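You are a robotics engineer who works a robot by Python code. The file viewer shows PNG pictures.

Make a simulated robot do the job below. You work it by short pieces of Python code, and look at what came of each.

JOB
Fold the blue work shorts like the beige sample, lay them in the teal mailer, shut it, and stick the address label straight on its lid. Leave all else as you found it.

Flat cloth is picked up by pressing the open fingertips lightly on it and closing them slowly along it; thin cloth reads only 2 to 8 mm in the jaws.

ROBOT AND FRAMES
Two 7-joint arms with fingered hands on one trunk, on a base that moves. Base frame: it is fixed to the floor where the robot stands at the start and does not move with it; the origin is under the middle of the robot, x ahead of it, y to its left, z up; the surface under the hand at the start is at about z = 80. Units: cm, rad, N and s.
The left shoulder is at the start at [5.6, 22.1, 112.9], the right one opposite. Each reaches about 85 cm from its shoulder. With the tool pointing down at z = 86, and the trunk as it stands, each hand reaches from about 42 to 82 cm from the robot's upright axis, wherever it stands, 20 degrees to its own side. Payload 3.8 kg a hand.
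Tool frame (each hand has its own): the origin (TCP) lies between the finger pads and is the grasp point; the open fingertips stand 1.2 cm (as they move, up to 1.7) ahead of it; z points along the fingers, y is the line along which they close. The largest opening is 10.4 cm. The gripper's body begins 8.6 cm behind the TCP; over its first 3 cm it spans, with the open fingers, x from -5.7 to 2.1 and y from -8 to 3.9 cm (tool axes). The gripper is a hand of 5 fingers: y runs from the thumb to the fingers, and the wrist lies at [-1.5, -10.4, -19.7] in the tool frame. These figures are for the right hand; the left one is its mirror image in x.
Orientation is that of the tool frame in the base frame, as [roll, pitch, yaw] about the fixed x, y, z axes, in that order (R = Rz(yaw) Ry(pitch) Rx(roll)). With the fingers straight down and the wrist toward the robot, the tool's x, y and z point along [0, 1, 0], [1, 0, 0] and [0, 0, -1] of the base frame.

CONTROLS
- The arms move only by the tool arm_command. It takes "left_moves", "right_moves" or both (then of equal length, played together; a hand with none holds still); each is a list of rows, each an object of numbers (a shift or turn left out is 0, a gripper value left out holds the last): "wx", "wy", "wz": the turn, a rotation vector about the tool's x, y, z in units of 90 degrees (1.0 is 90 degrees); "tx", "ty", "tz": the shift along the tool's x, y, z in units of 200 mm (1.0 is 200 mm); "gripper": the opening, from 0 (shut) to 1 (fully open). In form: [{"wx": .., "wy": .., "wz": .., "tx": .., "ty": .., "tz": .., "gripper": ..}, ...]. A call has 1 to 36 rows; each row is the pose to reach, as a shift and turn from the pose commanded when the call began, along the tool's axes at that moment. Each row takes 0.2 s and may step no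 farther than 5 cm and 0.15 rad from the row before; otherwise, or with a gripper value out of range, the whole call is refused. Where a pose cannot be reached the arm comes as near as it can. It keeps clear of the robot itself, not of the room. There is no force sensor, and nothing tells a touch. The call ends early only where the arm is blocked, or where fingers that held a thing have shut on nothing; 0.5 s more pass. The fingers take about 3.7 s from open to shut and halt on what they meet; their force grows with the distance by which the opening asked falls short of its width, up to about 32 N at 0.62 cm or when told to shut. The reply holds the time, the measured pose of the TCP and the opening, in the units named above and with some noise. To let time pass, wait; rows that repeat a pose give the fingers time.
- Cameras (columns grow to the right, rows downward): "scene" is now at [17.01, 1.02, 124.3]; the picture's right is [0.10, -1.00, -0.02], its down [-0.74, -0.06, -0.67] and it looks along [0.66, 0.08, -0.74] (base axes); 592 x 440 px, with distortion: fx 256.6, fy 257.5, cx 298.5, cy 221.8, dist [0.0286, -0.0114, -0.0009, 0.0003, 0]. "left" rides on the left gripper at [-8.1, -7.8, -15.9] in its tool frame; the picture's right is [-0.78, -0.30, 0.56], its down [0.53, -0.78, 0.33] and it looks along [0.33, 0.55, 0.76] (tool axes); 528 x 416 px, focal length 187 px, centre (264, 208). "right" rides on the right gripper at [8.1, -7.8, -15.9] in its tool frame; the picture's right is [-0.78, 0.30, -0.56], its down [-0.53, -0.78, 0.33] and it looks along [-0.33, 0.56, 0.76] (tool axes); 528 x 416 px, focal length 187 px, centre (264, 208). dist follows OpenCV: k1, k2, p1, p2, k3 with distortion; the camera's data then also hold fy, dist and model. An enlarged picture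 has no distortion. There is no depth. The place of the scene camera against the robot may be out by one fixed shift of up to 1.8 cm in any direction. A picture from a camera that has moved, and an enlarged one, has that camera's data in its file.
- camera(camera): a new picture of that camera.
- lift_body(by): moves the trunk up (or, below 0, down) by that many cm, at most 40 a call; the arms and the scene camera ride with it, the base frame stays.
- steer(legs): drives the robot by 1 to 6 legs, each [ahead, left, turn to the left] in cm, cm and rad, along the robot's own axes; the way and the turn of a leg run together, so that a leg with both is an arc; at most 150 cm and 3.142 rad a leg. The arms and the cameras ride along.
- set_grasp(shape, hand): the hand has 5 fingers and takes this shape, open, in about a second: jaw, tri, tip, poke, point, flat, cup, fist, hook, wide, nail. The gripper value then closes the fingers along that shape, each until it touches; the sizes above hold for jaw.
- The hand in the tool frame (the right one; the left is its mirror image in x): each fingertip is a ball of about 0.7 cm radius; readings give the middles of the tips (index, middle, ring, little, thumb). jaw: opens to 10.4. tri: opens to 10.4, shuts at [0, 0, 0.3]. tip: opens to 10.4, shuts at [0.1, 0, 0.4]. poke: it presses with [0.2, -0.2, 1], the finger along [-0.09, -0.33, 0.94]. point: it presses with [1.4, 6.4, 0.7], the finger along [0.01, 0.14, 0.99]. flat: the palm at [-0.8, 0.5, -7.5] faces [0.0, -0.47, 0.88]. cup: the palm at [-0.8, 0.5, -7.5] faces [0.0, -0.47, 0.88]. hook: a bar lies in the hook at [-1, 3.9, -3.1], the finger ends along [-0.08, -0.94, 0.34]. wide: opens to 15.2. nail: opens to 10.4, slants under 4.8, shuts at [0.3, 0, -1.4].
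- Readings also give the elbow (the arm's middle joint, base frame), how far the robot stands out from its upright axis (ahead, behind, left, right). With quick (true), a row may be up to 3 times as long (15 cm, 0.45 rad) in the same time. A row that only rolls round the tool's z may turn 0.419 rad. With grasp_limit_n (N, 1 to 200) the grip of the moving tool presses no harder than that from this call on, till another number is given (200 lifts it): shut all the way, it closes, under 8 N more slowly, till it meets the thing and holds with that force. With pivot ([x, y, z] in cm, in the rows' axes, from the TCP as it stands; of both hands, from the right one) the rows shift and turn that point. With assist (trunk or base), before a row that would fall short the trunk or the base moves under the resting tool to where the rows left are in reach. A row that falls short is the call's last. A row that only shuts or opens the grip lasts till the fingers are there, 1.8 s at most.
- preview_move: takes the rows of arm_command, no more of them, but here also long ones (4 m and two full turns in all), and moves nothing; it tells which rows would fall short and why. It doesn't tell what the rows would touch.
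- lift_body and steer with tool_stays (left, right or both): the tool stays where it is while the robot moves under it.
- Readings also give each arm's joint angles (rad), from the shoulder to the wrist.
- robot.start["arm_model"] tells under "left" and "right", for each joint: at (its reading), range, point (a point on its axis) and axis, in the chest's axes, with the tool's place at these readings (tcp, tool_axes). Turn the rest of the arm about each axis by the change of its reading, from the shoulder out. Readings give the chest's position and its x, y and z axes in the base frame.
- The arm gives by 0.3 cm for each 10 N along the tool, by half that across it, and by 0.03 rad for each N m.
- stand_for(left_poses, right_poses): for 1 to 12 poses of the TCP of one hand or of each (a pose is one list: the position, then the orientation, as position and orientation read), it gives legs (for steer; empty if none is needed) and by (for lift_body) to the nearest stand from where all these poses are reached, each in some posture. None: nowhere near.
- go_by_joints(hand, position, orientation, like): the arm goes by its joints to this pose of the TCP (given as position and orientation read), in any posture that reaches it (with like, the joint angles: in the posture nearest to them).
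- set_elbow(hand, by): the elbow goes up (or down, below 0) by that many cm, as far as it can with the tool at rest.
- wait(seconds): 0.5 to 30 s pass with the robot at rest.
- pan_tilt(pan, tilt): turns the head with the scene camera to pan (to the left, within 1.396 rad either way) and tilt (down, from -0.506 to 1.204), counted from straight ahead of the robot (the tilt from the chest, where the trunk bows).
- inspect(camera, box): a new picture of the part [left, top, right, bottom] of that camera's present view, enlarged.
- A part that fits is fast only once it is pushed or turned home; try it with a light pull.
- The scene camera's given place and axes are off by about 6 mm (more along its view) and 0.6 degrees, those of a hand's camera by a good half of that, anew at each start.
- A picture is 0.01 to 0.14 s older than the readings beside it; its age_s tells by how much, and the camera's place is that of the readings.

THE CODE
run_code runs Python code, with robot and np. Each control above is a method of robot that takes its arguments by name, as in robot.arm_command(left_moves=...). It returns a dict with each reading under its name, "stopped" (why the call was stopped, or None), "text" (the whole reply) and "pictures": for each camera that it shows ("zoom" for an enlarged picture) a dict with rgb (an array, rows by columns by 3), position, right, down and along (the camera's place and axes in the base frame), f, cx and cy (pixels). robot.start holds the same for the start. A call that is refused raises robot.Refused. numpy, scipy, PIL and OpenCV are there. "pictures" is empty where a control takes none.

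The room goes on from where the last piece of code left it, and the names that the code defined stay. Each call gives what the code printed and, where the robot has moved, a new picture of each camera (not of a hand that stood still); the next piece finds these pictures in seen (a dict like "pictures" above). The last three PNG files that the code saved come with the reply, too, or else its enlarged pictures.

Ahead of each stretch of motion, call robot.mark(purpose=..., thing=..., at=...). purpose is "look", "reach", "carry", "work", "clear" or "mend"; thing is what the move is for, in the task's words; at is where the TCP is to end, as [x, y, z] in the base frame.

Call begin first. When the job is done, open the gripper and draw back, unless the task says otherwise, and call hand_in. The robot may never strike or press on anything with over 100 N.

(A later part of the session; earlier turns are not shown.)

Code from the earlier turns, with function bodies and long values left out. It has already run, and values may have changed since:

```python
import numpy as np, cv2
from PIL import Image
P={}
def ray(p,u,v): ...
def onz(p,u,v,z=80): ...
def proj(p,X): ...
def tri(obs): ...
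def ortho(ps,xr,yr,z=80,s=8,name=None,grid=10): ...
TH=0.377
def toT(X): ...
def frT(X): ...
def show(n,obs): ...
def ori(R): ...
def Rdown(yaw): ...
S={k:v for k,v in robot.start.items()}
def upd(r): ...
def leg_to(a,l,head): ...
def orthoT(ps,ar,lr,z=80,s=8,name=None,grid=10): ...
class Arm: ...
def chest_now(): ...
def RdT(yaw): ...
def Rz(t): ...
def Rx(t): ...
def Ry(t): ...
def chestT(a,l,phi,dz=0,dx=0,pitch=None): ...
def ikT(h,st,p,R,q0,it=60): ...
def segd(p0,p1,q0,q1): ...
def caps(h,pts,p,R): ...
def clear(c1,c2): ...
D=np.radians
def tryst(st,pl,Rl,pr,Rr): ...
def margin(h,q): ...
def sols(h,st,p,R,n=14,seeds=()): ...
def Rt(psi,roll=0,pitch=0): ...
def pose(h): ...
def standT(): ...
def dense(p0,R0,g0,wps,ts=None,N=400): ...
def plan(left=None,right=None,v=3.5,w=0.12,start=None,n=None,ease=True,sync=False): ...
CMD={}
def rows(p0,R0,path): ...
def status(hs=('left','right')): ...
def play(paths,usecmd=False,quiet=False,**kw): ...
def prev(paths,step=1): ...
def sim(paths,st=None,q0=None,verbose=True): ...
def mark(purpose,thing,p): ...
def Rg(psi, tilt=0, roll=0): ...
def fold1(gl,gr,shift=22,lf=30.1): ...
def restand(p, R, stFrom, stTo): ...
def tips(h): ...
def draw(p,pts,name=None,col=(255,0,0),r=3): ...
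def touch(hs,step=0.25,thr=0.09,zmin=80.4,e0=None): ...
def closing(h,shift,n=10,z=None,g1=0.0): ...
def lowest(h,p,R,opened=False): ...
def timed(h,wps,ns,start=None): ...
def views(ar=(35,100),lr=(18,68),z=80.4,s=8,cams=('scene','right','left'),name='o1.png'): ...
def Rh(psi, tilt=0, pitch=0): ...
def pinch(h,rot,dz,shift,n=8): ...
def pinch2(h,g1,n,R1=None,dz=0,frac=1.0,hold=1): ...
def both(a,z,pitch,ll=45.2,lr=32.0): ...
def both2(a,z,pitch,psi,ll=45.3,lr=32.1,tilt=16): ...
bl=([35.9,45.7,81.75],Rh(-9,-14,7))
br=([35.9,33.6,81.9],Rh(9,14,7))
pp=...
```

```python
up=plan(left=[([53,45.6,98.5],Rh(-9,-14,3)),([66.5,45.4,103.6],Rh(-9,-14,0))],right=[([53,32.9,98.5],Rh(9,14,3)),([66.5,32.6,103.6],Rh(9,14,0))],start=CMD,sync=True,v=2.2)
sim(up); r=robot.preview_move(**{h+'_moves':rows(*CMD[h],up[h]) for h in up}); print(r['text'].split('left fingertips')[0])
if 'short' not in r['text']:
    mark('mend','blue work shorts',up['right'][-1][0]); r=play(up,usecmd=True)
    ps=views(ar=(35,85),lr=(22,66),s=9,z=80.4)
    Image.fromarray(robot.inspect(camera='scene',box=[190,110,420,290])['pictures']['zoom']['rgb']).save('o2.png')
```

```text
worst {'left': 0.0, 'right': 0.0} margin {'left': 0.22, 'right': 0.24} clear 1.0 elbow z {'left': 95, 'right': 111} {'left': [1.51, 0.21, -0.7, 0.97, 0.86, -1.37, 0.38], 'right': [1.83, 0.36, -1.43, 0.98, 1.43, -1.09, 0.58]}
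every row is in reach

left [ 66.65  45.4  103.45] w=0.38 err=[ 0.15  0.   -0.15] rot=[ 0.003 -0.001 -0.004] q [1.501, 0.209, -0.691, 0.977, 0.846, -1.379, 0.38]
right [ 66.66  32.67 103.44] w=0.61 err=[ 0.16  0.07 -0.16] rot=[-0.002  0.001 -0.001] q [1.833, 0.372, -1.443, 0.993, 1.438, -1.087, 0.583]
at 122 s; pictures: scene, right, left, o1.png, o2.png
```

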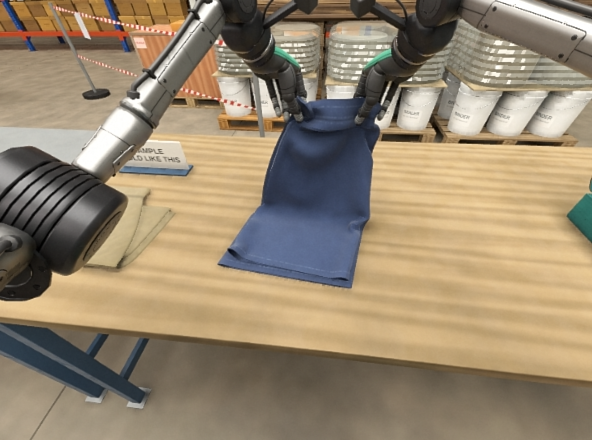

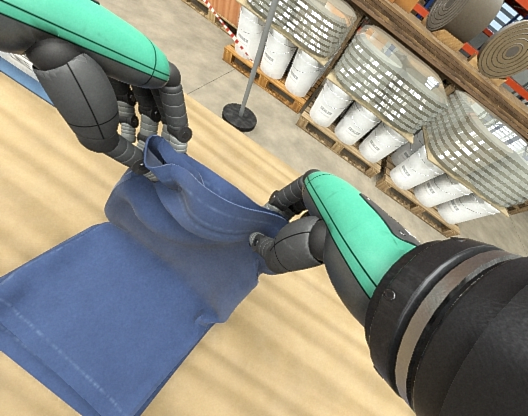

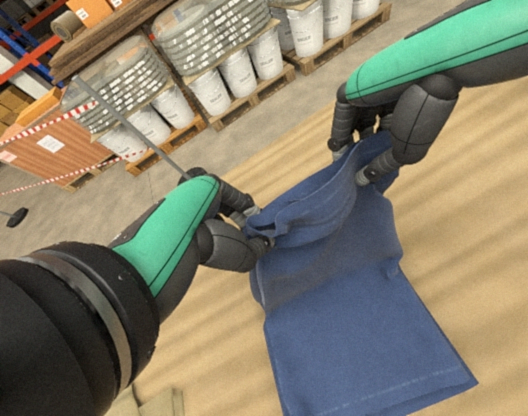

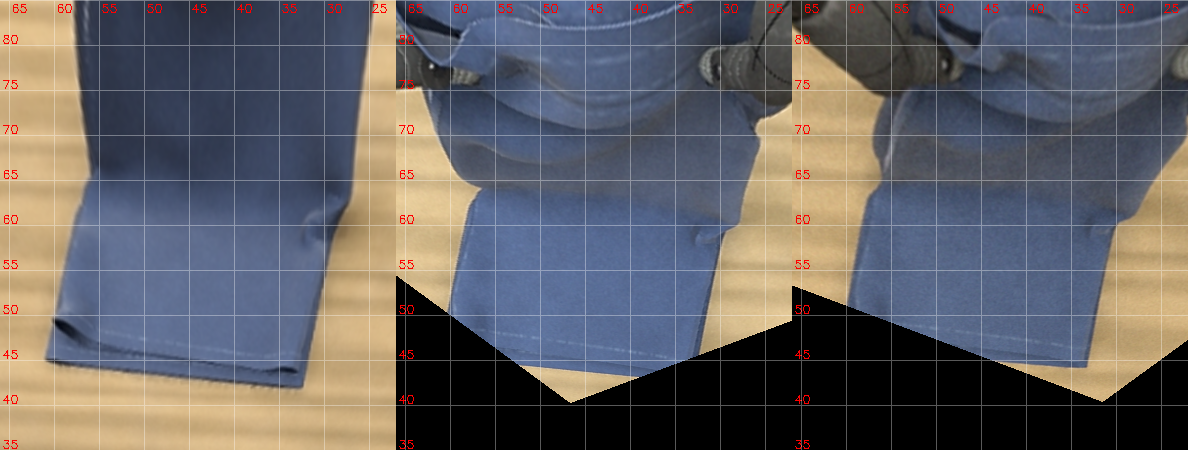

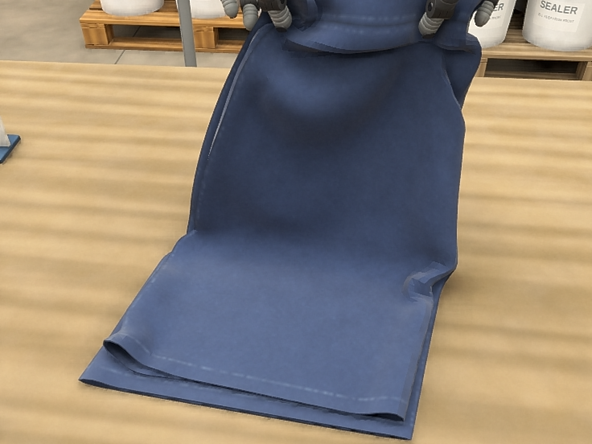

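```python
def two(ar,z,pitch,yaw=-5,lr=32.9,sep=12.6,psi=9,tilt=14):
    M=Rz(D(yaw)); pr=np.array([ar,lr,z]); pl=pr+M@np.array([0,sep,0])
    return (pl,M@Rh(-psi,-tilt,pitch)),(pr,M@Rh(psi,tilt,pitch))
for pitch in (42,35):
    b1=two(53,94,20,-3,32.0); b2=two(40.2,83.6,pitch)
    dn=plan(left=[b1[0],b2[0]],right=[b1[1],b2[1]],start=CMD,sync=True,v=2.2)
    b3=two(36,84,pitch-4,psi=12); b4=two(33.5,86.5,pitch-16,psi=22,lr=31,sep=16.5)
    st_={h:dn[h][-1][:2] for h in dn}
    wd={'left':timed('left',[b3[0],b4[0]],[3,3],st_['left']),'right':timed('right',[b3[1],b4[1]],[3,3],st_['right'])}
    tp={h:dn[h]+wd[h] for h in dn}
    sim(tp); r=robot.preview_move(**{h+'_moves':rows(*CMD[h],tp[h]) for h in tp}); print(len(dn['left']),r['text'].split('left fingertips')[0]); print(lowest('left',*b2[0]))
```

```text
worst {'left': 2.22, 'right': 3.94} margin {'left': 0.03, 'right': 0.03} clear 1.1 elbow z {'left': 91, 'right': 102} {'left': [0.39, 1.22, -0.76, 2.48, 0.24, -0.67, 0.94], 'right': [1.23, 1.05, -1.7, 2.48, -0.11, -1.1, 1.53]}
18 left hand would fall short: row 24 (row 24: joint 4 at its end (1 is at the shoulder); short by 1.7 cm and 0.087 rad; the last pose is in reach with the trunk moved by 5.0 cm; with assist the robot looks for a place from which the rows are in reach)
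right hand would fall short: row 23, 24 (row 23: joint 4 at its end (1 is at the shoulder); short by 1.1 cm and 0.07 rad; the last pose is in reach with the trunk moved by 5.0 cm; with assist the robot looks for a place from which the rows are in reach)

{'cam': 87.7, 'wrist': 86.3, 'thumbbase': 84.7, 'thumbmid': 83.0, 'knuckle': 90.1, 'little': 87.1, 'body': 84.7}
worst {'left': 1.35, 'right': 3.85} margin {'left': 0.03, 'right': 0.03} clear 1.1 elbow z {'left': 92, 'right': 103} {'left': [0.46, 1.19, -0.73, 2.48, 0.5, -0.79, 0.82], 'right': [1.28, 1.07, -1.63, 2.48, 0.18, -1.06, 1.45]}
18 left hand would fall short: row 24 (row 24: joint 4 at its end (1 is at the shoulder); short by 0.9 cm and 0.052 rad; the last pose is in reach with the trunk moved by 5.0 cm; with assist the robot looks for a place from which the rows are in reach)
right hand would fall short: row 23, 24 (row 23: joint 4 at its end (1 is at the shoulder); short by 1.5 cm and 0.087 rad; the last pose is in reach with the trunk moved by 5.0 cm; with assist the robot looks for a place from which the rows are in reach)

{'cam': 89.9, 'wrist': 88.6, 'thumbbase': 85.7, 'thumbmid': 83.6, 'knuckle': 90.3, 'little': 87.1, 'body': 86.0}
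at 122 s; pictures: scene
```

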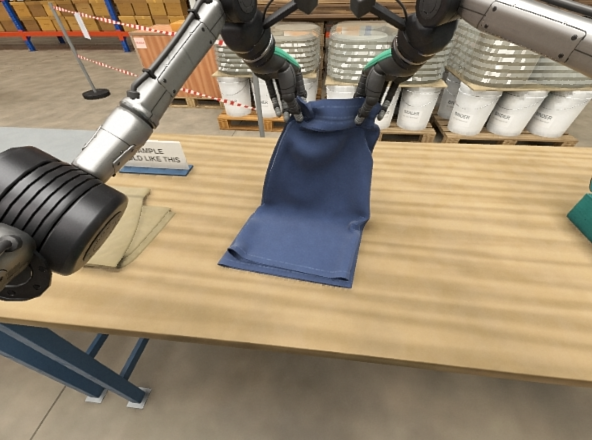

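```python
b1=two(53.3,94,20,-3,32.0); b2=two(41.0,83.7,42)
dn=plan(left=[b1[0],b2[0]],right=[b1[1],b2[1]],start=CMD,sync=True,v=2.0)
mark('work','blue work shorts',b2[1][0]); r=play(dn,usecmd=True)
ps=views(ar=(30,80),lr=(22,66),s=9,z=81.3,cams=('scene',))
Image.fromarray(robot.inspect(camera='scene',box=[205,190,385,325])['pictures']['zoom']['rgb']).save('o2.png')
```

```text
left [42.22 45.41 83.63] w=0.36 err=[ 0.12 -0.05 -0.07] rot=[ 0.002  0.001 -0.003] q [0.049, 0.752, -0.595, 2.272, -0.454, -0.553, 1.08]
right [41.12 32.91 83.58] w=0.47 err=[ 0.12  0.01 -0.12] rot=[ 0.001  0.001 -0.003] q [1.206, 0.855, -1.874, 2.285, -0.59, -1.349, 1.874]
at 127 s; pictures: scene, right, left, o1.png, o2.png
```

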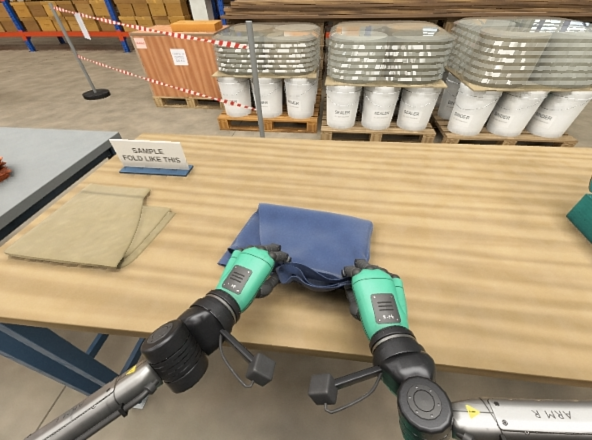

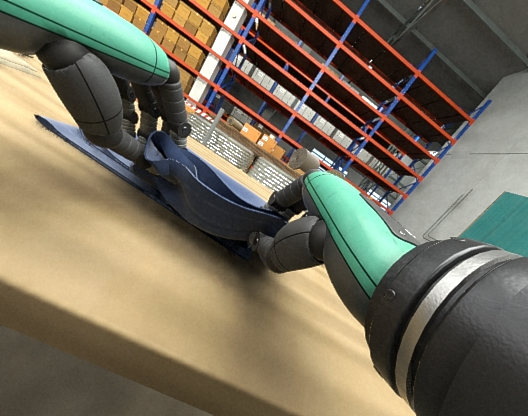

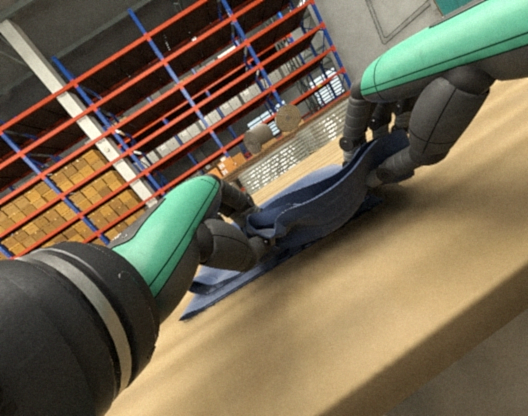

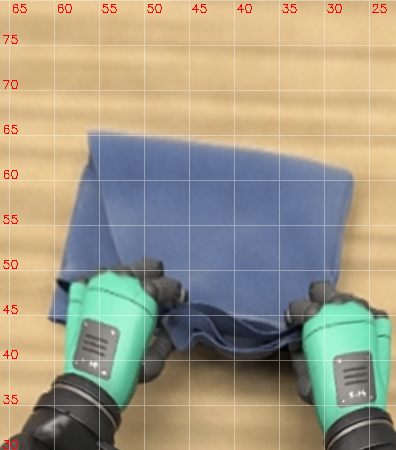

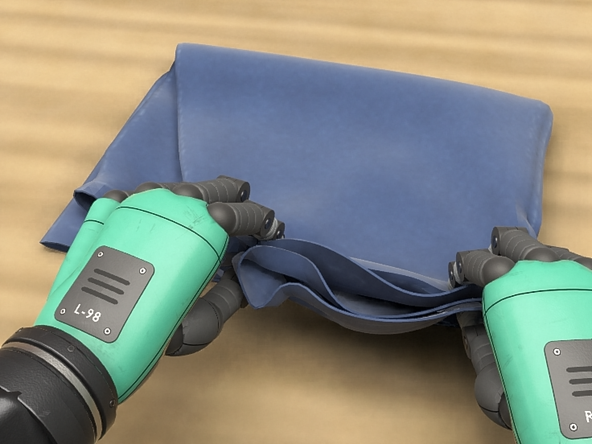

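```python
b1=two(40.7,83.7,42); b2=two(37.8,83.6,40,lr=31.0,sep=16.8,psi=16); b3=two(36,84.2,34,lr=25,sep=29,psi=28); b4=two(38,89,22,lr=22,sep=35,psi=28)
wl=[(*b[0],0.26) for b in (b1,b2,b3,b4)]; wr=[(*b[1],0.26) for b in (b1,b2,b3,b4)]; ns=[5,4,4,3]
sw={'left':timed('left',wl,ns),'right':timed('right',wr,ns)}
sim(sw); r=robot.preview_move(**{h+'_moves':rows(*CMD[h],sw[h]) for h in sw}); print(r['text'].split('left fingertips')[0])
print([lowest('left',*b[0],True) for b in (b1,b2,b3)], b4[0][0])
if 'short' not in r['text']:
    mark('clear','blue work shorts',b4[1][0]); r=play(sw,usecmd=True)
    ps=views(ar=(30,80),lr=(18,66),s=9,z=80.8)
    Image.fromarray(robot.inspect(camera='scene',box=[205,190,395,332])['pictures']['zoom']['rgb']).save('o2.png')
```

```text
worst {'left': 0.02, 'right': 2.02} margin {'left': 0.13, 'right': 0.03} clear 1.1 elbow z {'left': 90, 'right': 101} {'left': [0.51, 1.5, -0.63, 2.29, 1.13, -0.44, 0.31], 'right': [1.5, 1.5, -1.71, 2.48, 0.46, -0.62, 1.09]}
right hand would fall short: row 13, 14, 15, 16 (row 13: joint 4 at its end (1 is at the shoulder); short by 0.8 cm and 0.035 rad; the last pose is in reach with the trunk moved by 5.0 cm; with assist the robot looks for a place from which the rows are in reach)

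[{'cam': 87.8, 'wrist': 86.4, 'thumbbase': 84.8, 'thumbmid': 81.5, 'knuckle': 90.2, 'little': 87.2, 'body': 84.8}, {'cam': 88.2, 'wrist': 87.6, 'thumbbase': 85.2, 'thumbmid': 81.8, 'knuckle': 90.2, 'little': 87.5, 'body': 85.5}, {'cam': 90.5, 'wrist': 91.2, 'thumbbase': 87.1, 'thumbmid': 83.3, 'knuckle': 91.1, 'little': 88.6, 'body': 87.8}] [41.050451   56.86681443 89.        ]
at 127 s; pictures: scene
```

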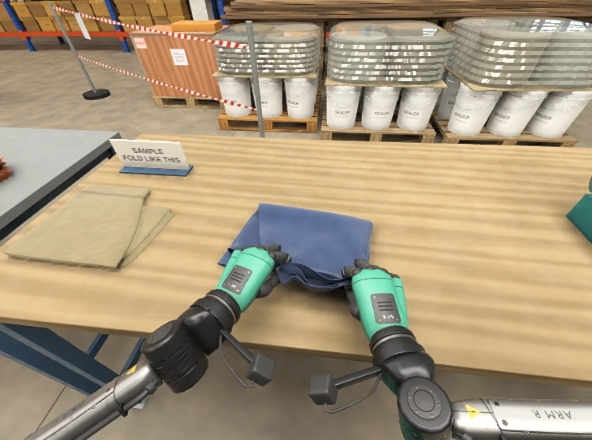

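```python
b3=two(36.8,83.8,34,lr=25.5,sep=28,psi=33); b4=two(41,88.5,18,lr=22,sep=35,psi=30)
wl=[(*b[0],0.26) for b in (b1,b2,b3,b4)]; wr=[(*b[1],0.26) for b in (b1,b2,b3,b4)]; ns=[5,4,4,4]
sw={'left':timed('left',wl,ns),'right':timed('right',wr,ns)}
sim(sw); r=robot.preview_move(**{h+'_moves':rows(*CMD[h],sw[h]) for h in sw}); print(r['text'].split('left fingertips')[0])
if 'short' not in r['text']:
    mark('clear','blue work shorts',b4[1][0]); r=play(sw,usecmd=True)
    ps=views(ar=(30,80),lr=(18,66),s=9,z=80.8)
    Image.fromarray(robot.inspect(camera='scene',box=[205,190,395,332])['pictures']['zoom']['rgb']).save('o2.png')
```

```text
worst {'left': 0.02, 'right': 0.17} margin {'left': 0.15, 'right': 0.03} clear 1.1 elbow z {'left': 90, 'right': 101} {'left': [0.88, 1.36, -0.93, 2.14, 1.33, -0.57, 0.1], 'right': [1.79, 1.41, -1.94, 2.38, 0.67, -0.6, 0.98]}
every row is in reach

left [44.26 56.94 88.33] w=2.56 err=[ 0.21  0.07 -0.17] rot=[-0.003 -0.004  0.001] q [0.862, 1.36, -0.922, 2.142, 1.311, -0.562, 0.117]
right [41.07 22.04 88.39] w=2.51 err=[ 0.07  0.04 -0.11] rot=[ 0.001 -0.001 -0.005] q [1.735, 1.415, -1.894, 2.377, 0.654, -0.595, 0.984]
at 132 s; pictures: scene, right, left, o1.png, o2.png
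```

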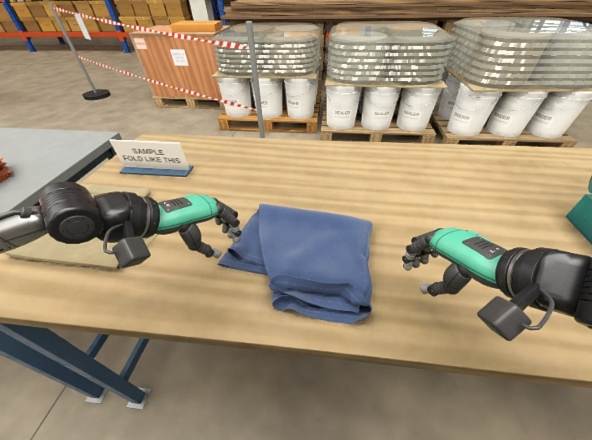

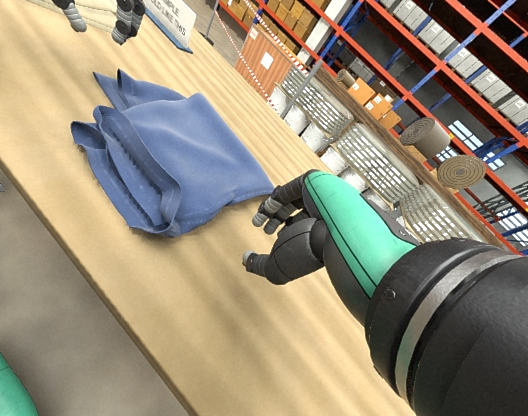

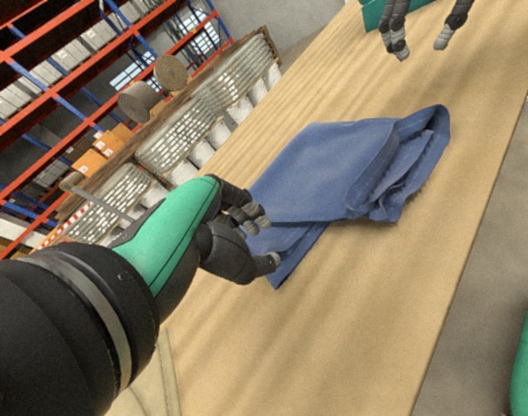

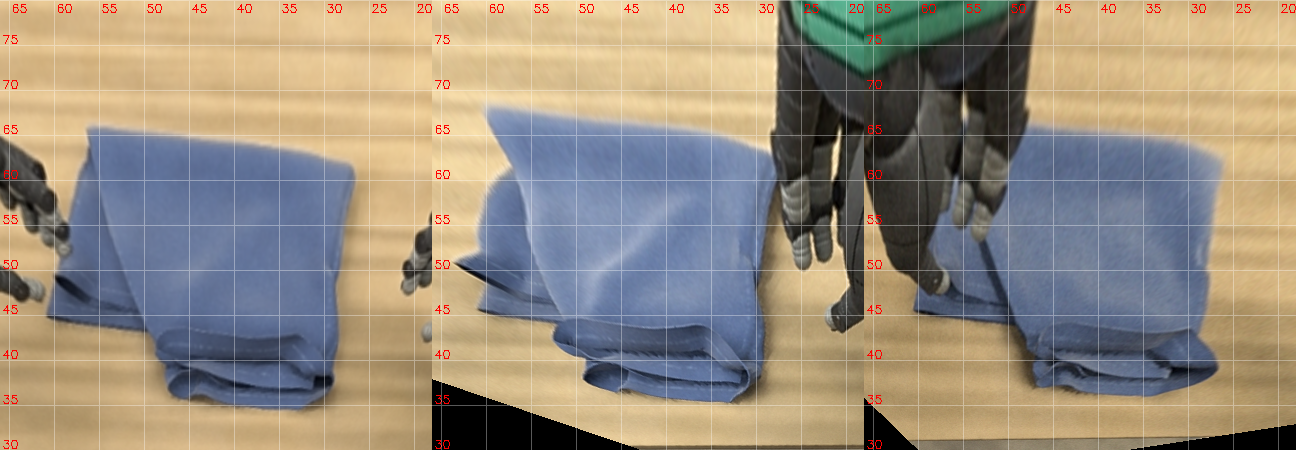

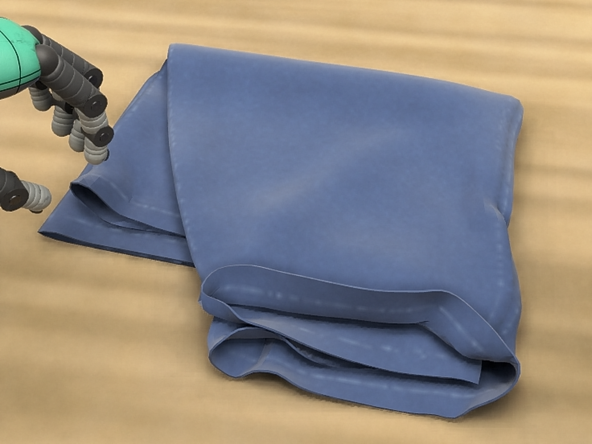

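```python
P['s12'],P['r12'],P['l12']=ps
P['a']=robot.inspect(camera='right',box=[60,55,290,250])['pictures']['zoom']
P['b']=robot.inspect(camera='left',box=[230,90,470,295])['pictures']['zoom']
P['c']=robot.inspect(camera='scene',box=[205,190,395,332])['pictures']['zoom']
```

```text
at 132 s; pictures: 246_zoom.png, 247_zoom.png, 248_zoom.png
```

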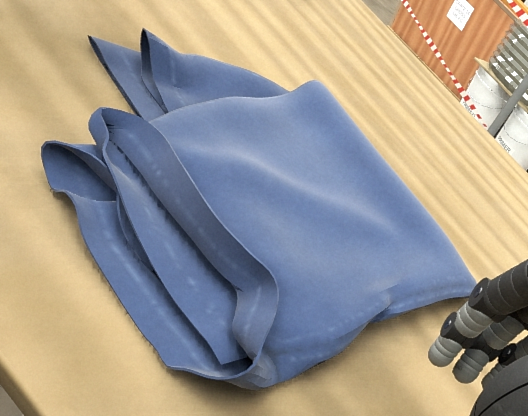

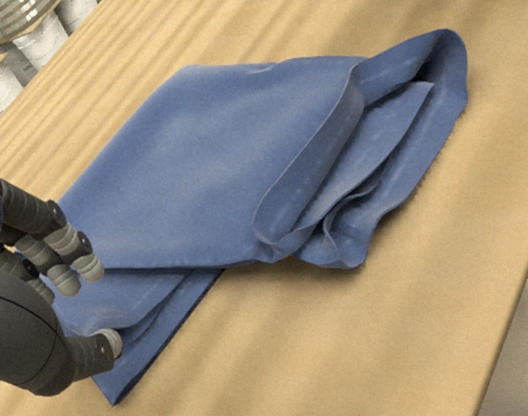

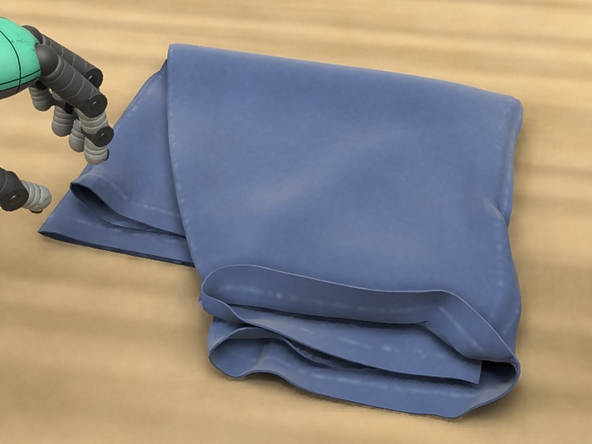

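```python
show('hem corner',[(P['a'],89,36),(P['b'],113,405),(P['c'],38,232)])
show('fold L top',[(P['a'],314,81),(P['c'],171,45)])
show('fold R top',[(P['a'],478,285),(P['b'],187,66),(P['c'],519,101)])
show('band kink',[(P['a'],274,279),(P['b'],354,68),(P['c'],447,291)])
show('inner spine',[(P['a'],221,364),(P['b'],433,83),(P['c'],478,383)])
show('spine wrinkle',[(P['a'],388,293),(P['b'],270,69),(P['c'],497,213)])
```

```text
hem corner [19.75 73.06 80.87] [45.25 60.66 80.87] [0.27, 0.22, 0.47]
fold L top [37.45 73.98 83.64] [62.05 54.99 83.64] [0.12, 0.12]
fold R top [46.12 47.75 81.83] [60.46 27.42 81.83] [0.51, 0.34, 0.53]
band kink [26.07 46.57 83.69] [41.38 33.71 83.69] [0.35, 0.31, 0.57]
inner spine [23.4  43.28 80.2 ] [37.69 31.62 80.2 ] [0.38, 0.55, 0.74]
spine wrinkle [34.59 46.24 82.21] [49.18 30.26 82.21] [0.71, 0.45, 0.95]
at 132 s; pictures: none, as the robot has not moved
```

```python
M5=Rz(D(-6))
RLc=M5@Rh(0,-7,-7); RRc=M5@Rh(0,7,-7)
Rs=Rh(12,7,-8)
wr=[([47,32,88],Rh(16,10,2),0.14),([47,38.5,85.3],Rs,0.1),([45.8,38.8,83.0],Rs),([40,39.3,82.6],Rs),([35.5,39.5,82.5],Rs),([36.5,38,86.5],Rs,0.15),([50,33.5,89],M5@Rh(4,7,-7),0.5),([58.5,32.3,86.5],RRc,0.62)]
nr=[5,3,3,4,3,3,6,5]
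wl=[([54,56,90],M5@Rh(-12,-10,5),0.45),([61,54,88.5],RLc,0.62),([61.2,53,87.5],RLc,0.62),([61.2,52.6,86.8],RLc,0.62)]
sw={'left':timed('left',wl,[6,6,10,10]),'right':timed('right',wr,nr)}
sim(sw); r=robot.preview_move(**{h+'_moves':rows(*CMD[h],sw[h]) for h in sw}); print(r['text'].split('left fingertips')[0])
print(max(np.linalg.norm(np.diff([x[0] for x in sw[h]],axis=0),axis=1).max() for h in sw))
if 'short' not in r['text']:
    mark('work','blue work shorts',[35.5,39.5,82.5]); r=play({h:sw[h][:21] for h in sw},usecmd=True,quiet=True)
    mark('reach','blue work shorts',[58.5,32.3,86.5]); r=play({h:sw[h][21:] for h in sw},usecmd=True)
    ps=views(ar=(30,75),lr=(20,66),s=9,z=81.2)
    Image.fromarray(robot.inspect(camera='scene',box=[205,190,395,332])['pictures']['zoom']['rgb']).save('o2.png')
```

```text
worst {'left': 0.0, 'right': 0.02} margin {'left': 0.43, 'right': 0.21} clear 2.3 elbow z {'left': 103, 'right': 111} {'left': [1.31, 0.55, -1.05, 1.28, 0.98, -1.21, 0.54], 'right': [1.74, 0.48, -1.76, 1.41, 1.16, -1.07, 1.25]}
every row is in reach

2.971348341052013
left [61.33 52.57 86.67] w=6.46 err=[ 0.13 -0.03 -0.13] rot=[0.002 0.003 0.002] q [1.307, 0.55, -1.059, 1.279, 0.983, -1.21, 0.553]
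right [58.63 32.33 86.42] w=6.52 err=[ 0.13  0.03 -0.08] rot=[ 0.002 -0.002  0.004] q [1.754, 0.48, -1.784, 1.414, 1.168, -1.047, 1.253]
at 140 s; pictures: scene, right, left, o1.png, o2.png
```

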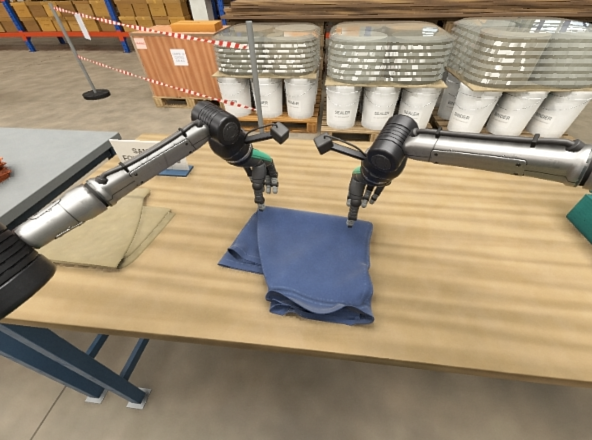

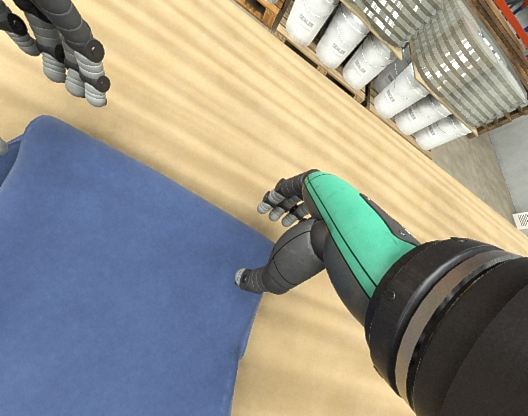

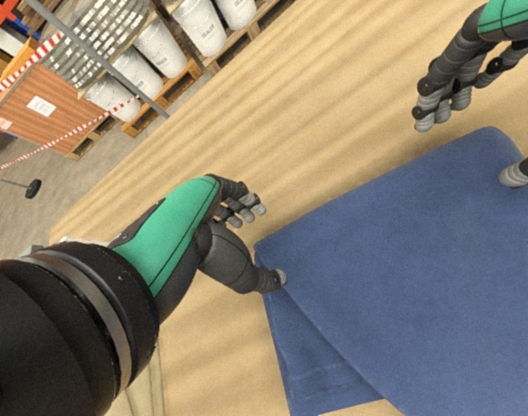

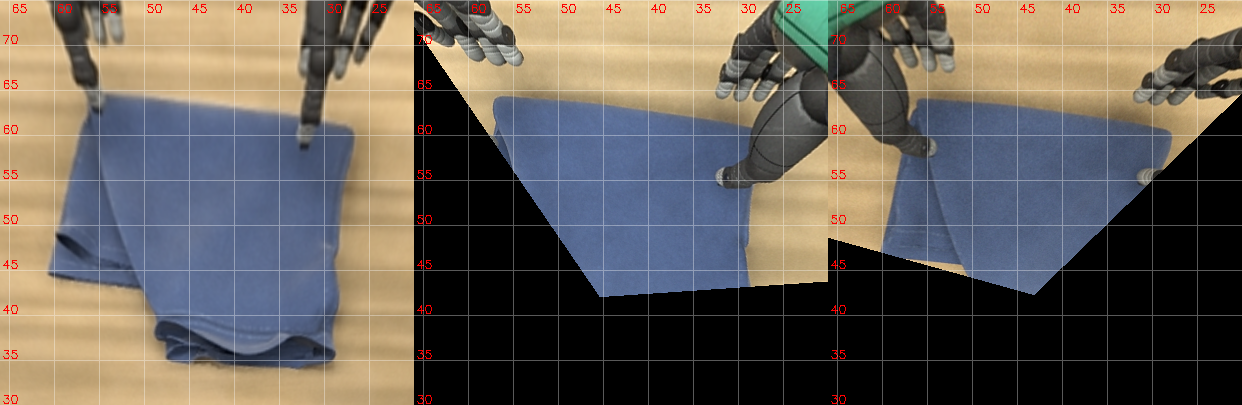

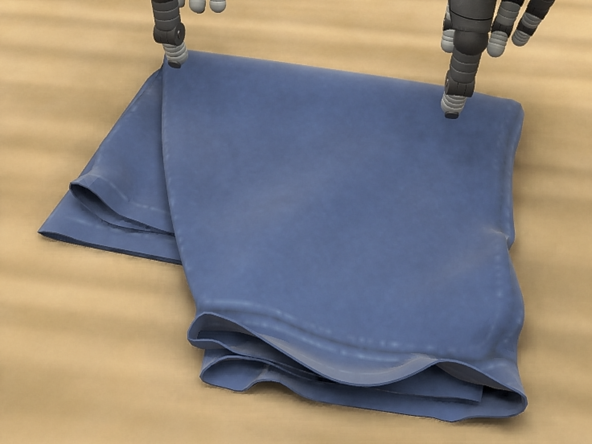

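```python
M6=Rz(D(-6.5)); RLc=M6@Rh(0,-9,-8.5); RRc=M6@Rh(0,9,-8.5)
pl=np.array([61.45,51.4,82.0]); pr=np.array([59.1,32.7,82.1])
T=np.array([[0.6,3.3,0.42],[-1.1,3.35,0.4],[-2.75,3.4,0.0],[0,-3.4,0.3]]); print(np.round(T@RRc.T+pr,2)); print(np.round((T*[-1,1,1])@RLc.T+pl,2))
pp={'left':timed('left',[(pl+[0.2,0,2.5],RLc,0.52),(pl,RLc,0.52)],[4,4]),'right':timed('right',[(pr+[0.2,0,2.5],RRc,0.52),(pr,RRc,0.52)],[4,4])}
mark('reach','blue work shorts',pr); r=play(pp,usecmd=True)
touch(['left','right'],step=0.18,thr=0.17,zmin=81.4,e0={'left':-0.08,'right':-0.06})
print(tips('left'),tips('right'))
P['a']=robot.inspect(camera='right',box=[170,150,330,310])['pictures']['zoom']
P['b']=robot.inspect(camera='left',box=[200,150,360,310])['pictures']['zoom']
```

```text
[[62.37 32.99 81.29]
 [62.19 31.32 81.04]
 [62.07 29.63 81.17]
 [55.72 33.13 82.31]]
[[64.57 50.38 81.19]
 [64.77 52.05 80.94]
 [65.04 53.73 81.07]
 [58.06 51.74 82.21]]
left [61.6  51.37 81.83] w=5.4 err=[ 0.15 -0.03 -0.17] rot=[ 0.005 -0.001 -0.003] q [1.248, 0.492, -1.066, 1.178, 0.981, -1.126, 0.517]
right [59.21 32.76 82.03] w=5.4 err=[ 0.11  0.06 -0.07] rot=[-0.002 -0.001 -0.003] q [1.681, 0.438, -1.806, 1.321, 1.161, -0.965, 1.262]
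left [61.61 51.4  81.72] w=5.4 err=[ 0.16 -0.   -0.1 ] rot=[ 0.005 -0.002 -0.001] q [1.246, 0.49, -1.066, 1.173, 0.979, -1.122, 0.515]
right [59.22 32.69 81.93] w=5.38 err=[ 0.12 -0.01  0.01] rot=[-0.004 -0.003 -0.004] q [1.677, 0.436, -1.806, 1.318, 1.157, -0.963, 1.262]
   [[-0.6, 3.44, 0.4], [1.1, 3.41, 0.4], [2.84, 3.52, -0.03], [4.4, 3.72, -1.2], [0.01, -3.53, 0.28]]
   [[0.63, 3.38, 0.34], [-1.12, 3.3, 0.24], [-2.7, 3.47, 0.05], [-4.13, 3.7, -1.18], [-0.07, -3.46, 0.35]]
left [61.64 51.39 81.67] w=5.4 err=[ 0.19 -0.01  0.03] rot=[ 0.005 -0.006 -0.002] q [1.244, 0.489, -1.066, 1.173, 0.976, -1.117, 0.515]
right [59.27 32.73 81.92] w=5.38 err=[0.17 0.03 0.18] rot=[-0.004 -0.005 -0.005] q [1.677, 0.435, -1.806, 1.316, 1.155, -0.962, 1.264]
   [[-0.6, 3.44, 0.4], [1.1, 3.41, 0.4], [2.84, 3.52, -0.03], [4.4, 3.72, -1.2], [0.01, -3.53, 0.28]]
   [[0.63, 3.38, 0.34], [-1.12, 3.3, 0.24], [-2.7, 3.47, 0.05], [-4.13, 3.7, -1.18], [-0.07, -3.46, 0.35]]
left [61.65 51.4  81.59] w=5.42 err=[0.2  0.   0.13] rot=[ 0.006 -0.008 -0.001] q [1.243, 0.489, -1.066, 1.171, 0.972, -1.114, 0.517]
   [[-0.6, 3.44, 0.4], [0.92, 3.36, 0.27], [2.84, 3.52, -0.03], [4.4, 3.72, -1.2], [0.01, -3.53, 0.28]]
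[[64.92 50.37 80.8 ]
 [65.   51.9  80.72]
 [65.38 53.81 80.7 ]
 [65.9  55.48 81.59]
 [58.14 51.77 81.81]] [[62.61 33.03 81.19]
 [62.3  31.31 81.03]
 [62.27 29.71 80.95]
 [62.44 28.08 81.91]
 [55.78 33.15 82.03]]
at 144 s; pictures: scene, right, left, 261_zoom.png, 262_zoom.png
```

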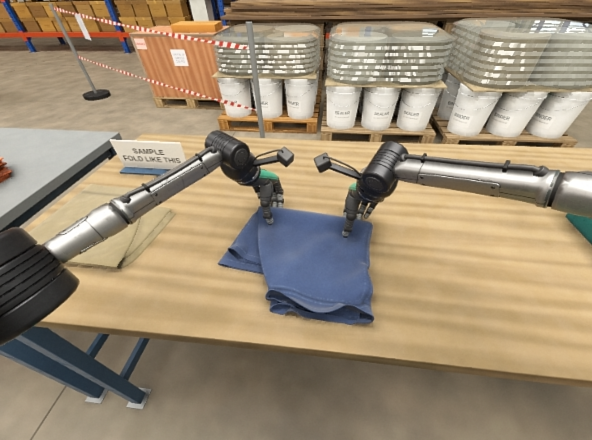

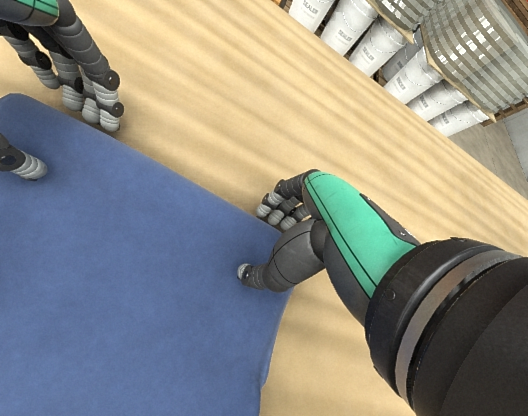

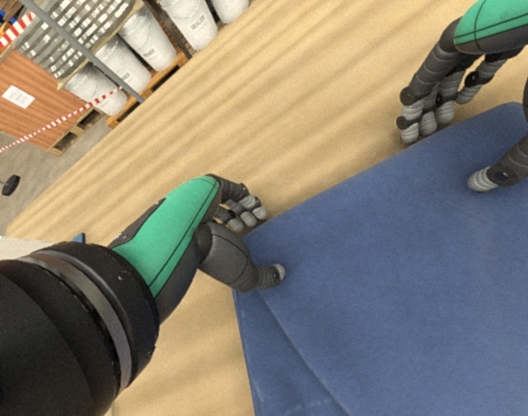

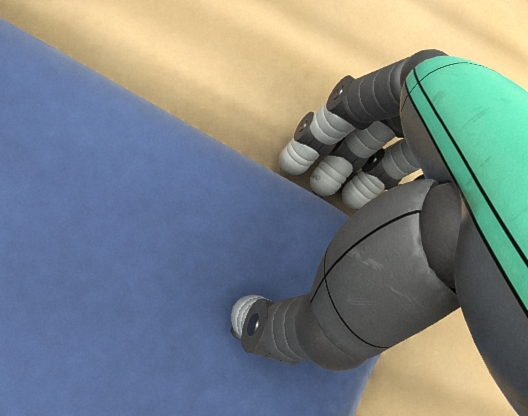

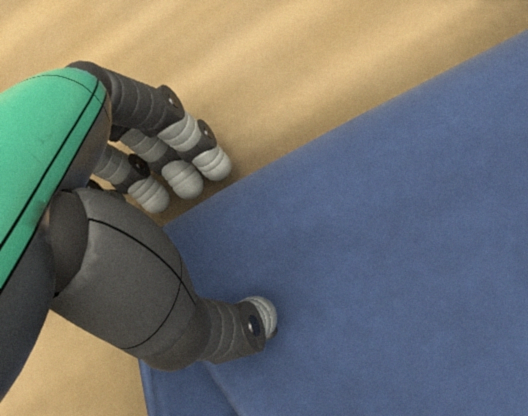

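```python
mark('work','blue work shorts',[57.5,32.9,81.9])
r=play({'left':pinch2('left',0.0,11,M6@Rh(0,-9,-7.5),-0.03,frac=0.75,hold=3),'right':pinch2('right',0.0,11,M6@Rh(0,9,-7.5),-0.05,frac=0.75,hold=3)},usecmd=True)
print(tips('left'),tips('right'))
P['a']=robot.inspect(camera='right',box=[170,150,330,310])['pictures']['zoom']
P['b']=robot.inspect(camera='left',box=[200,150,360,310])['pictures']['zoom']
P['c']=robot.inspect(camera='scene',box=[205,180,395,332])['pictures']['zoom']
```

```text
left [59.64 51.77 81.34] w=0.76 err=[ 0.18  0.14 -0.09] rot=[-0.002 -0.002  0.   ] q [1.194, 0.565, -1.059, 1.311, 0.953, -1.117, 0.576]
right [57.24 33.1  81.79] w=1.22 err=[0.13 0.18 0.1 ] rot=[ 0.002 -0.001  0.001] q [1.679, 0.483, -1.813, 1.436, 1.089, -0.977, 1.349]
[[60.64 50.28 80.98]
 [60.94 52.51 80.69]
 [60.81 54.39 80.69]
 [61.22 56.07 81.75]
 [59.14 51.28 81.46]] [[58.78 33.17 81.19]
 [58.43 31.96 81.21]
 [57.9  30.21 81.2 ]
 [57.95 28.55 82.13]
 [57.18 33.35 81.9 ]]
at 147 s; pictures: scene, right, left, 265_zoom.png, 266_zoom.png, 267_zoom.png
```

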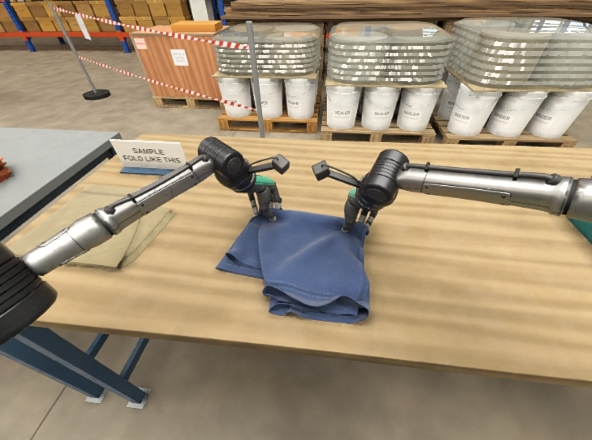

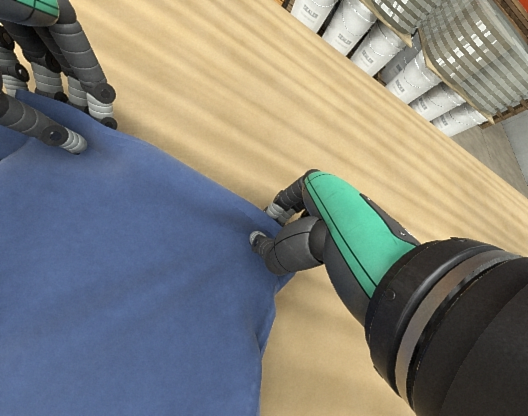

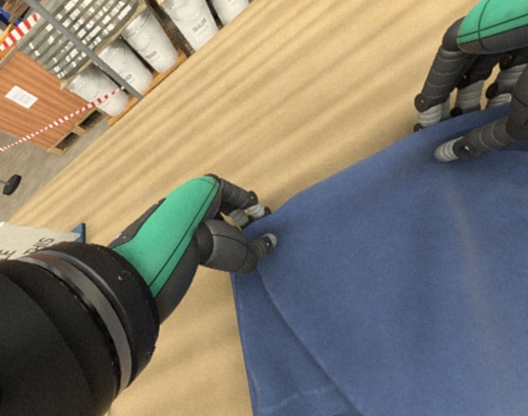

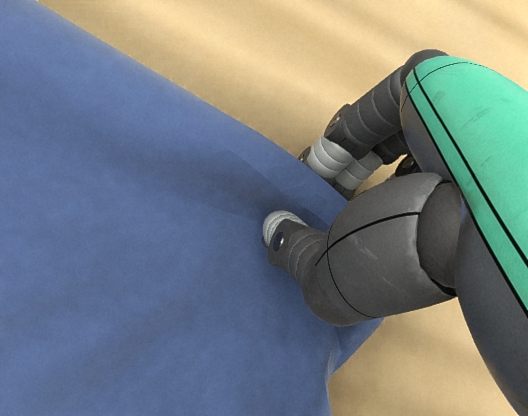

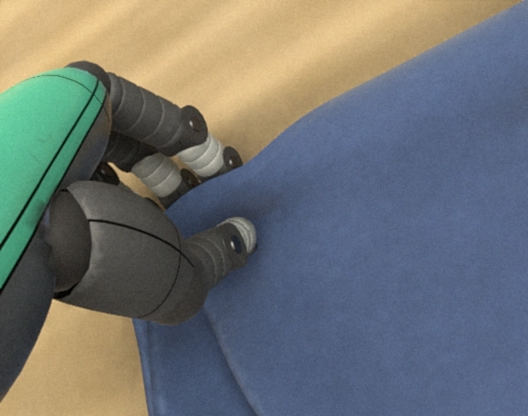

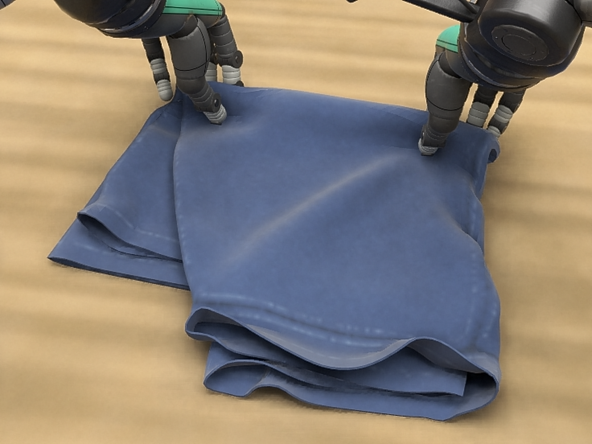

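```python
def pair(c,z,yaw,pitch,sep=18.8,tilt=9):
    M=Rz(D(yaw)); c=np.array([c[0],c[1],z])
    return (c+M@np.array([0,sep/2,0]),M@Rh(0,-tilt,pitch)),(c-M@np.array([0,sep/2,0]),M@Rh(0,tilt,pitch))
c0=(CMD['left'][0]+CMD['right'][0])/2; d=CMD['left'][0]-CMD['right'][0]; print(c0,np.linalg.norm(d),np.degrees(np.arctan2(-d[0],d[1])))
b1=pair(c0[:2]+[-1.2,0.1],85,-7,-7.5); b2=pair(c0[:2]+[-6,0.7],92.5,-7,-6)
up=plan(left=[b1[0],b2[0]],right=[b1[1],b2[1]],start=CMD,sync=True,v=1.5)
mark('carry','blue work shorts',b2[1][0]); r=play(up,usecmd=True)
P['a']=robot.inspect(camera='right',box=[100,60,380,380])['pictures']['zoom']
P['b']=robot.inspect(camera='left',box=[180,150,400,380])['pictures']['zoom']
P['c']=robot.inspect(camera='scene',box=[205,170,405,332])['pictures']['zoom']
```

```text
[58.28216891 42.27705442 81.56      ] 18.848875298011812 -7.162723338859873
left [53.5  52.21 92.27] w=0.63 err=[ 0.07 -0.09 -0.23] rot=[-0.005  0.002 -0.003] q [1.264, 0.771, -0.983, 1.724, 1.04, -1.342, 0.73]
right [51.23 33.74 92.39] w=1.03 err=[ 0.09  0.09 -0.11] rot=[ 0.004  0.    -0.002] q [1.881, 0.621, -1.754, 1.794, 1.15, -1.197, 1.484]
at 150 s; pictures: scene, right, left, 270_zoom.png, 271_zoom.png, 272_zoom.png
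```

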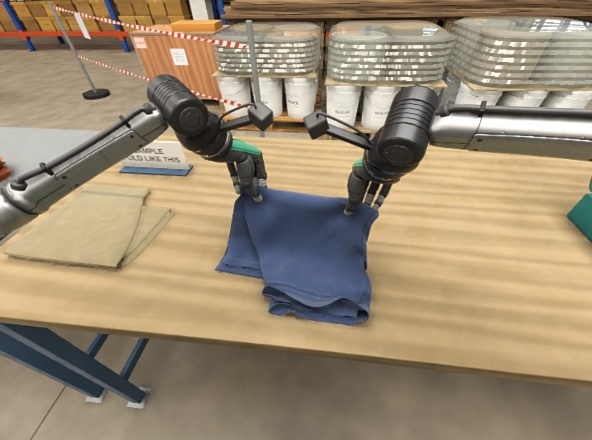

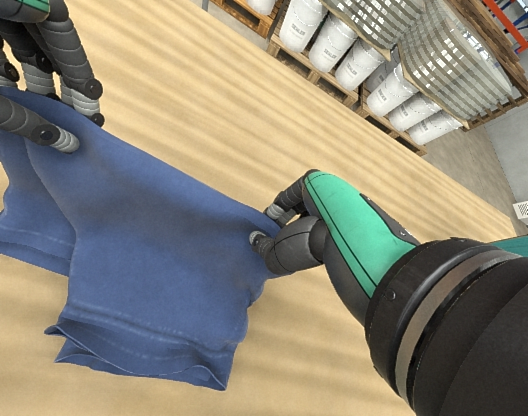

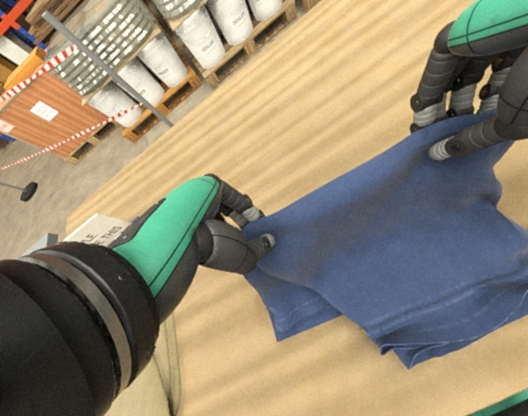

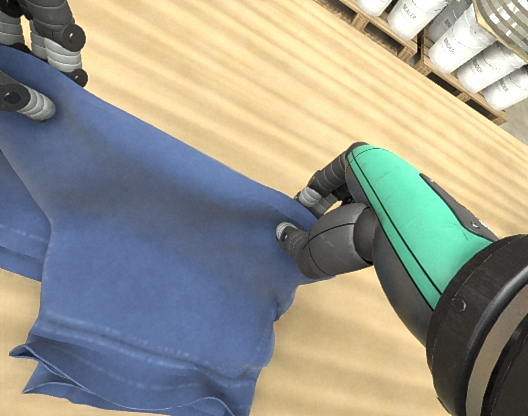

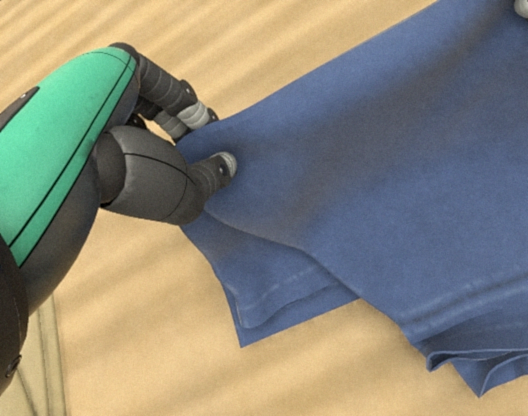

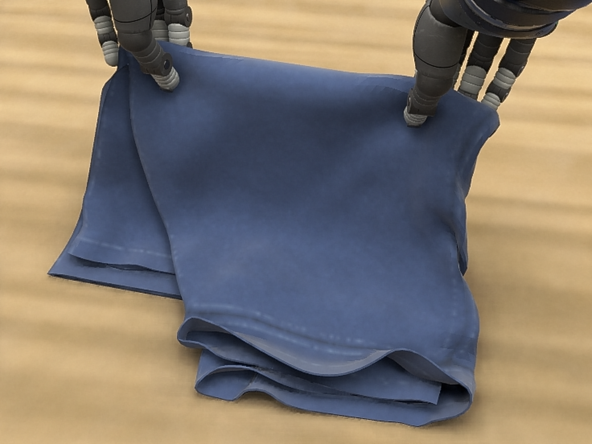

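```python
b1=pair([45,43.5],103,-6,-2); b2=pair([44,42.5],109,-2,3); b3=pair([45,41.5],114,0,6)
up=plan(left=[b1[0],b2[0],b3[0]],right=[b1[1],b2[1],b3[1]],start=CMD,v=2.0)
sim(up); r=robot.preview_move(**{h+'_moves':rows(*CMD[h],up[h]) for h in up}); print(r['text'].split('left fingertips')[0])
if 'short' not in r['text']:
    mark('carry','blue work shorts',b3[1][0]); r=play(up,usecmd=True); print(S['chest position'])
```

```text
worst {'left': 0.01, 'right': 0.01} margin {'left': 0.27, 'right': 0.44} clear 1.8 elbow z {'left': 104, 'right': 116} {'left': [1.6, 0.81, -0.8, 2.05, 1.15, -1.74, 1.04], 'right': [2.22, 0.77, -1.5, 1.99, 1.38, -1.43, 1.33]}
every row is in reach

left [ 45.06  50.8  113.74] w=0.63 err=[ 0.06 -0.1  -0.26] rot=[-0.002  0.003 -0.004] q [1.593, 0.805, -0.808, 2.054, 1.15, -1.74, 1.047]
right [ 45.05  32.27 113.76] w=0.99 err=[ 0.05  0.17 -0.24] rot=[0.004 0.003 0.004] q [2.211, 0.773, -1.504, 2.005, 1.381, -1.424, 1.328]
[-16.41, 34.02, 113.64]
at 154 s; pictures: scene, right, left
```

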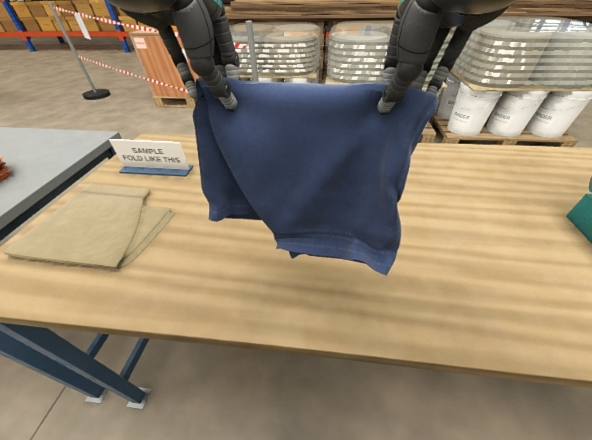

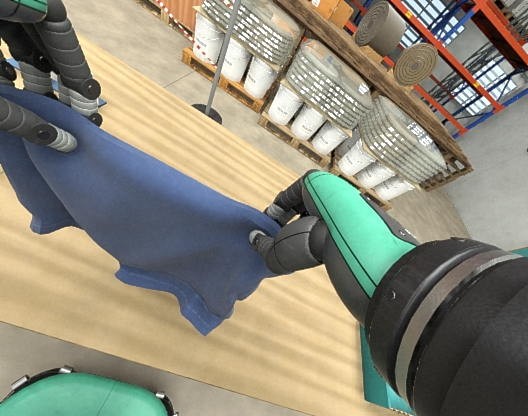

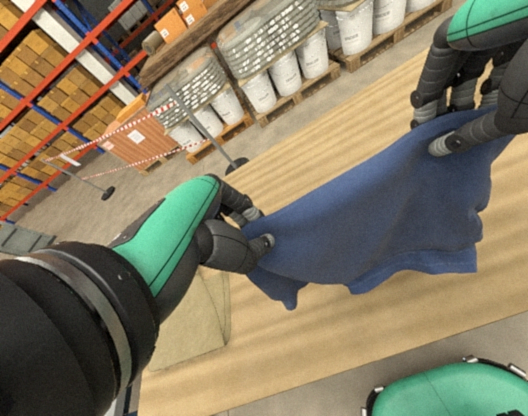

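```python
s,c,l=seen['scene'],seen['right'],seen['left']
X1=show('waist spine',[(s,387,275),(c,205,335),(l,476,272)])
X2=show('waist left',[(s,277,248),(c,115,275),(l,352,293)])
X3=show('hem',[(s,213,220),(c,38,233),(l,291,309)])
X4=show('fold right end',[(s,439,93),(l,520,140)])
if toT(X1)[2]>87.3:
    st=standT(); hc=(pose('left')[0]+pose('right')[0])/2
    tgt=(st[0],st[1]+(-41.0-hc[1]),TH); print(tgt)
    mark('carry','blue work shorts',[45,-50.4,114])
    r=upd(robot.steer(legs=[leg_to(tgt[0],tgt[1],TH+st[2])])); CMD.clear(); print(r['stopped'],standT()); status()
```

```text
waist spine [24.46 40.87 91.24] [37.79 28.99 91.24] [0.61, 0.55, 0.4]
waist left [21.  58.1 92.3] [40.91 46.29 92.3 ] [0.15, 0.48, 0.52]
hem [17.82 67.22 97.38] [41.32 55.94 97.38] [0.31, 0.25, 0.51]
fold right end [ 28.98  42.85 115.14] [ 42.72  29.17 115.14] [1.57, 1.57]
(np.float64(-4.3725075254268315), np.float64(-45.116592324976565), 0.377)
None (np.float64(-5.020129675620584), np.float64(-44.27093062089336), -0.0040000000000000036)
left [ 44.58 -32.08 113.74] w=0.63 q [1.593, 0.803, -0.808, 2.053, 1.148, -1.74, 1.047]
right [ 44.26 -50.58 113.79] w=0.99 q [2.211, 0.773, -1.504, 2.007, 1.381, -1.424, 1.33]
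at 160 s; pictures: scene, right, left
```

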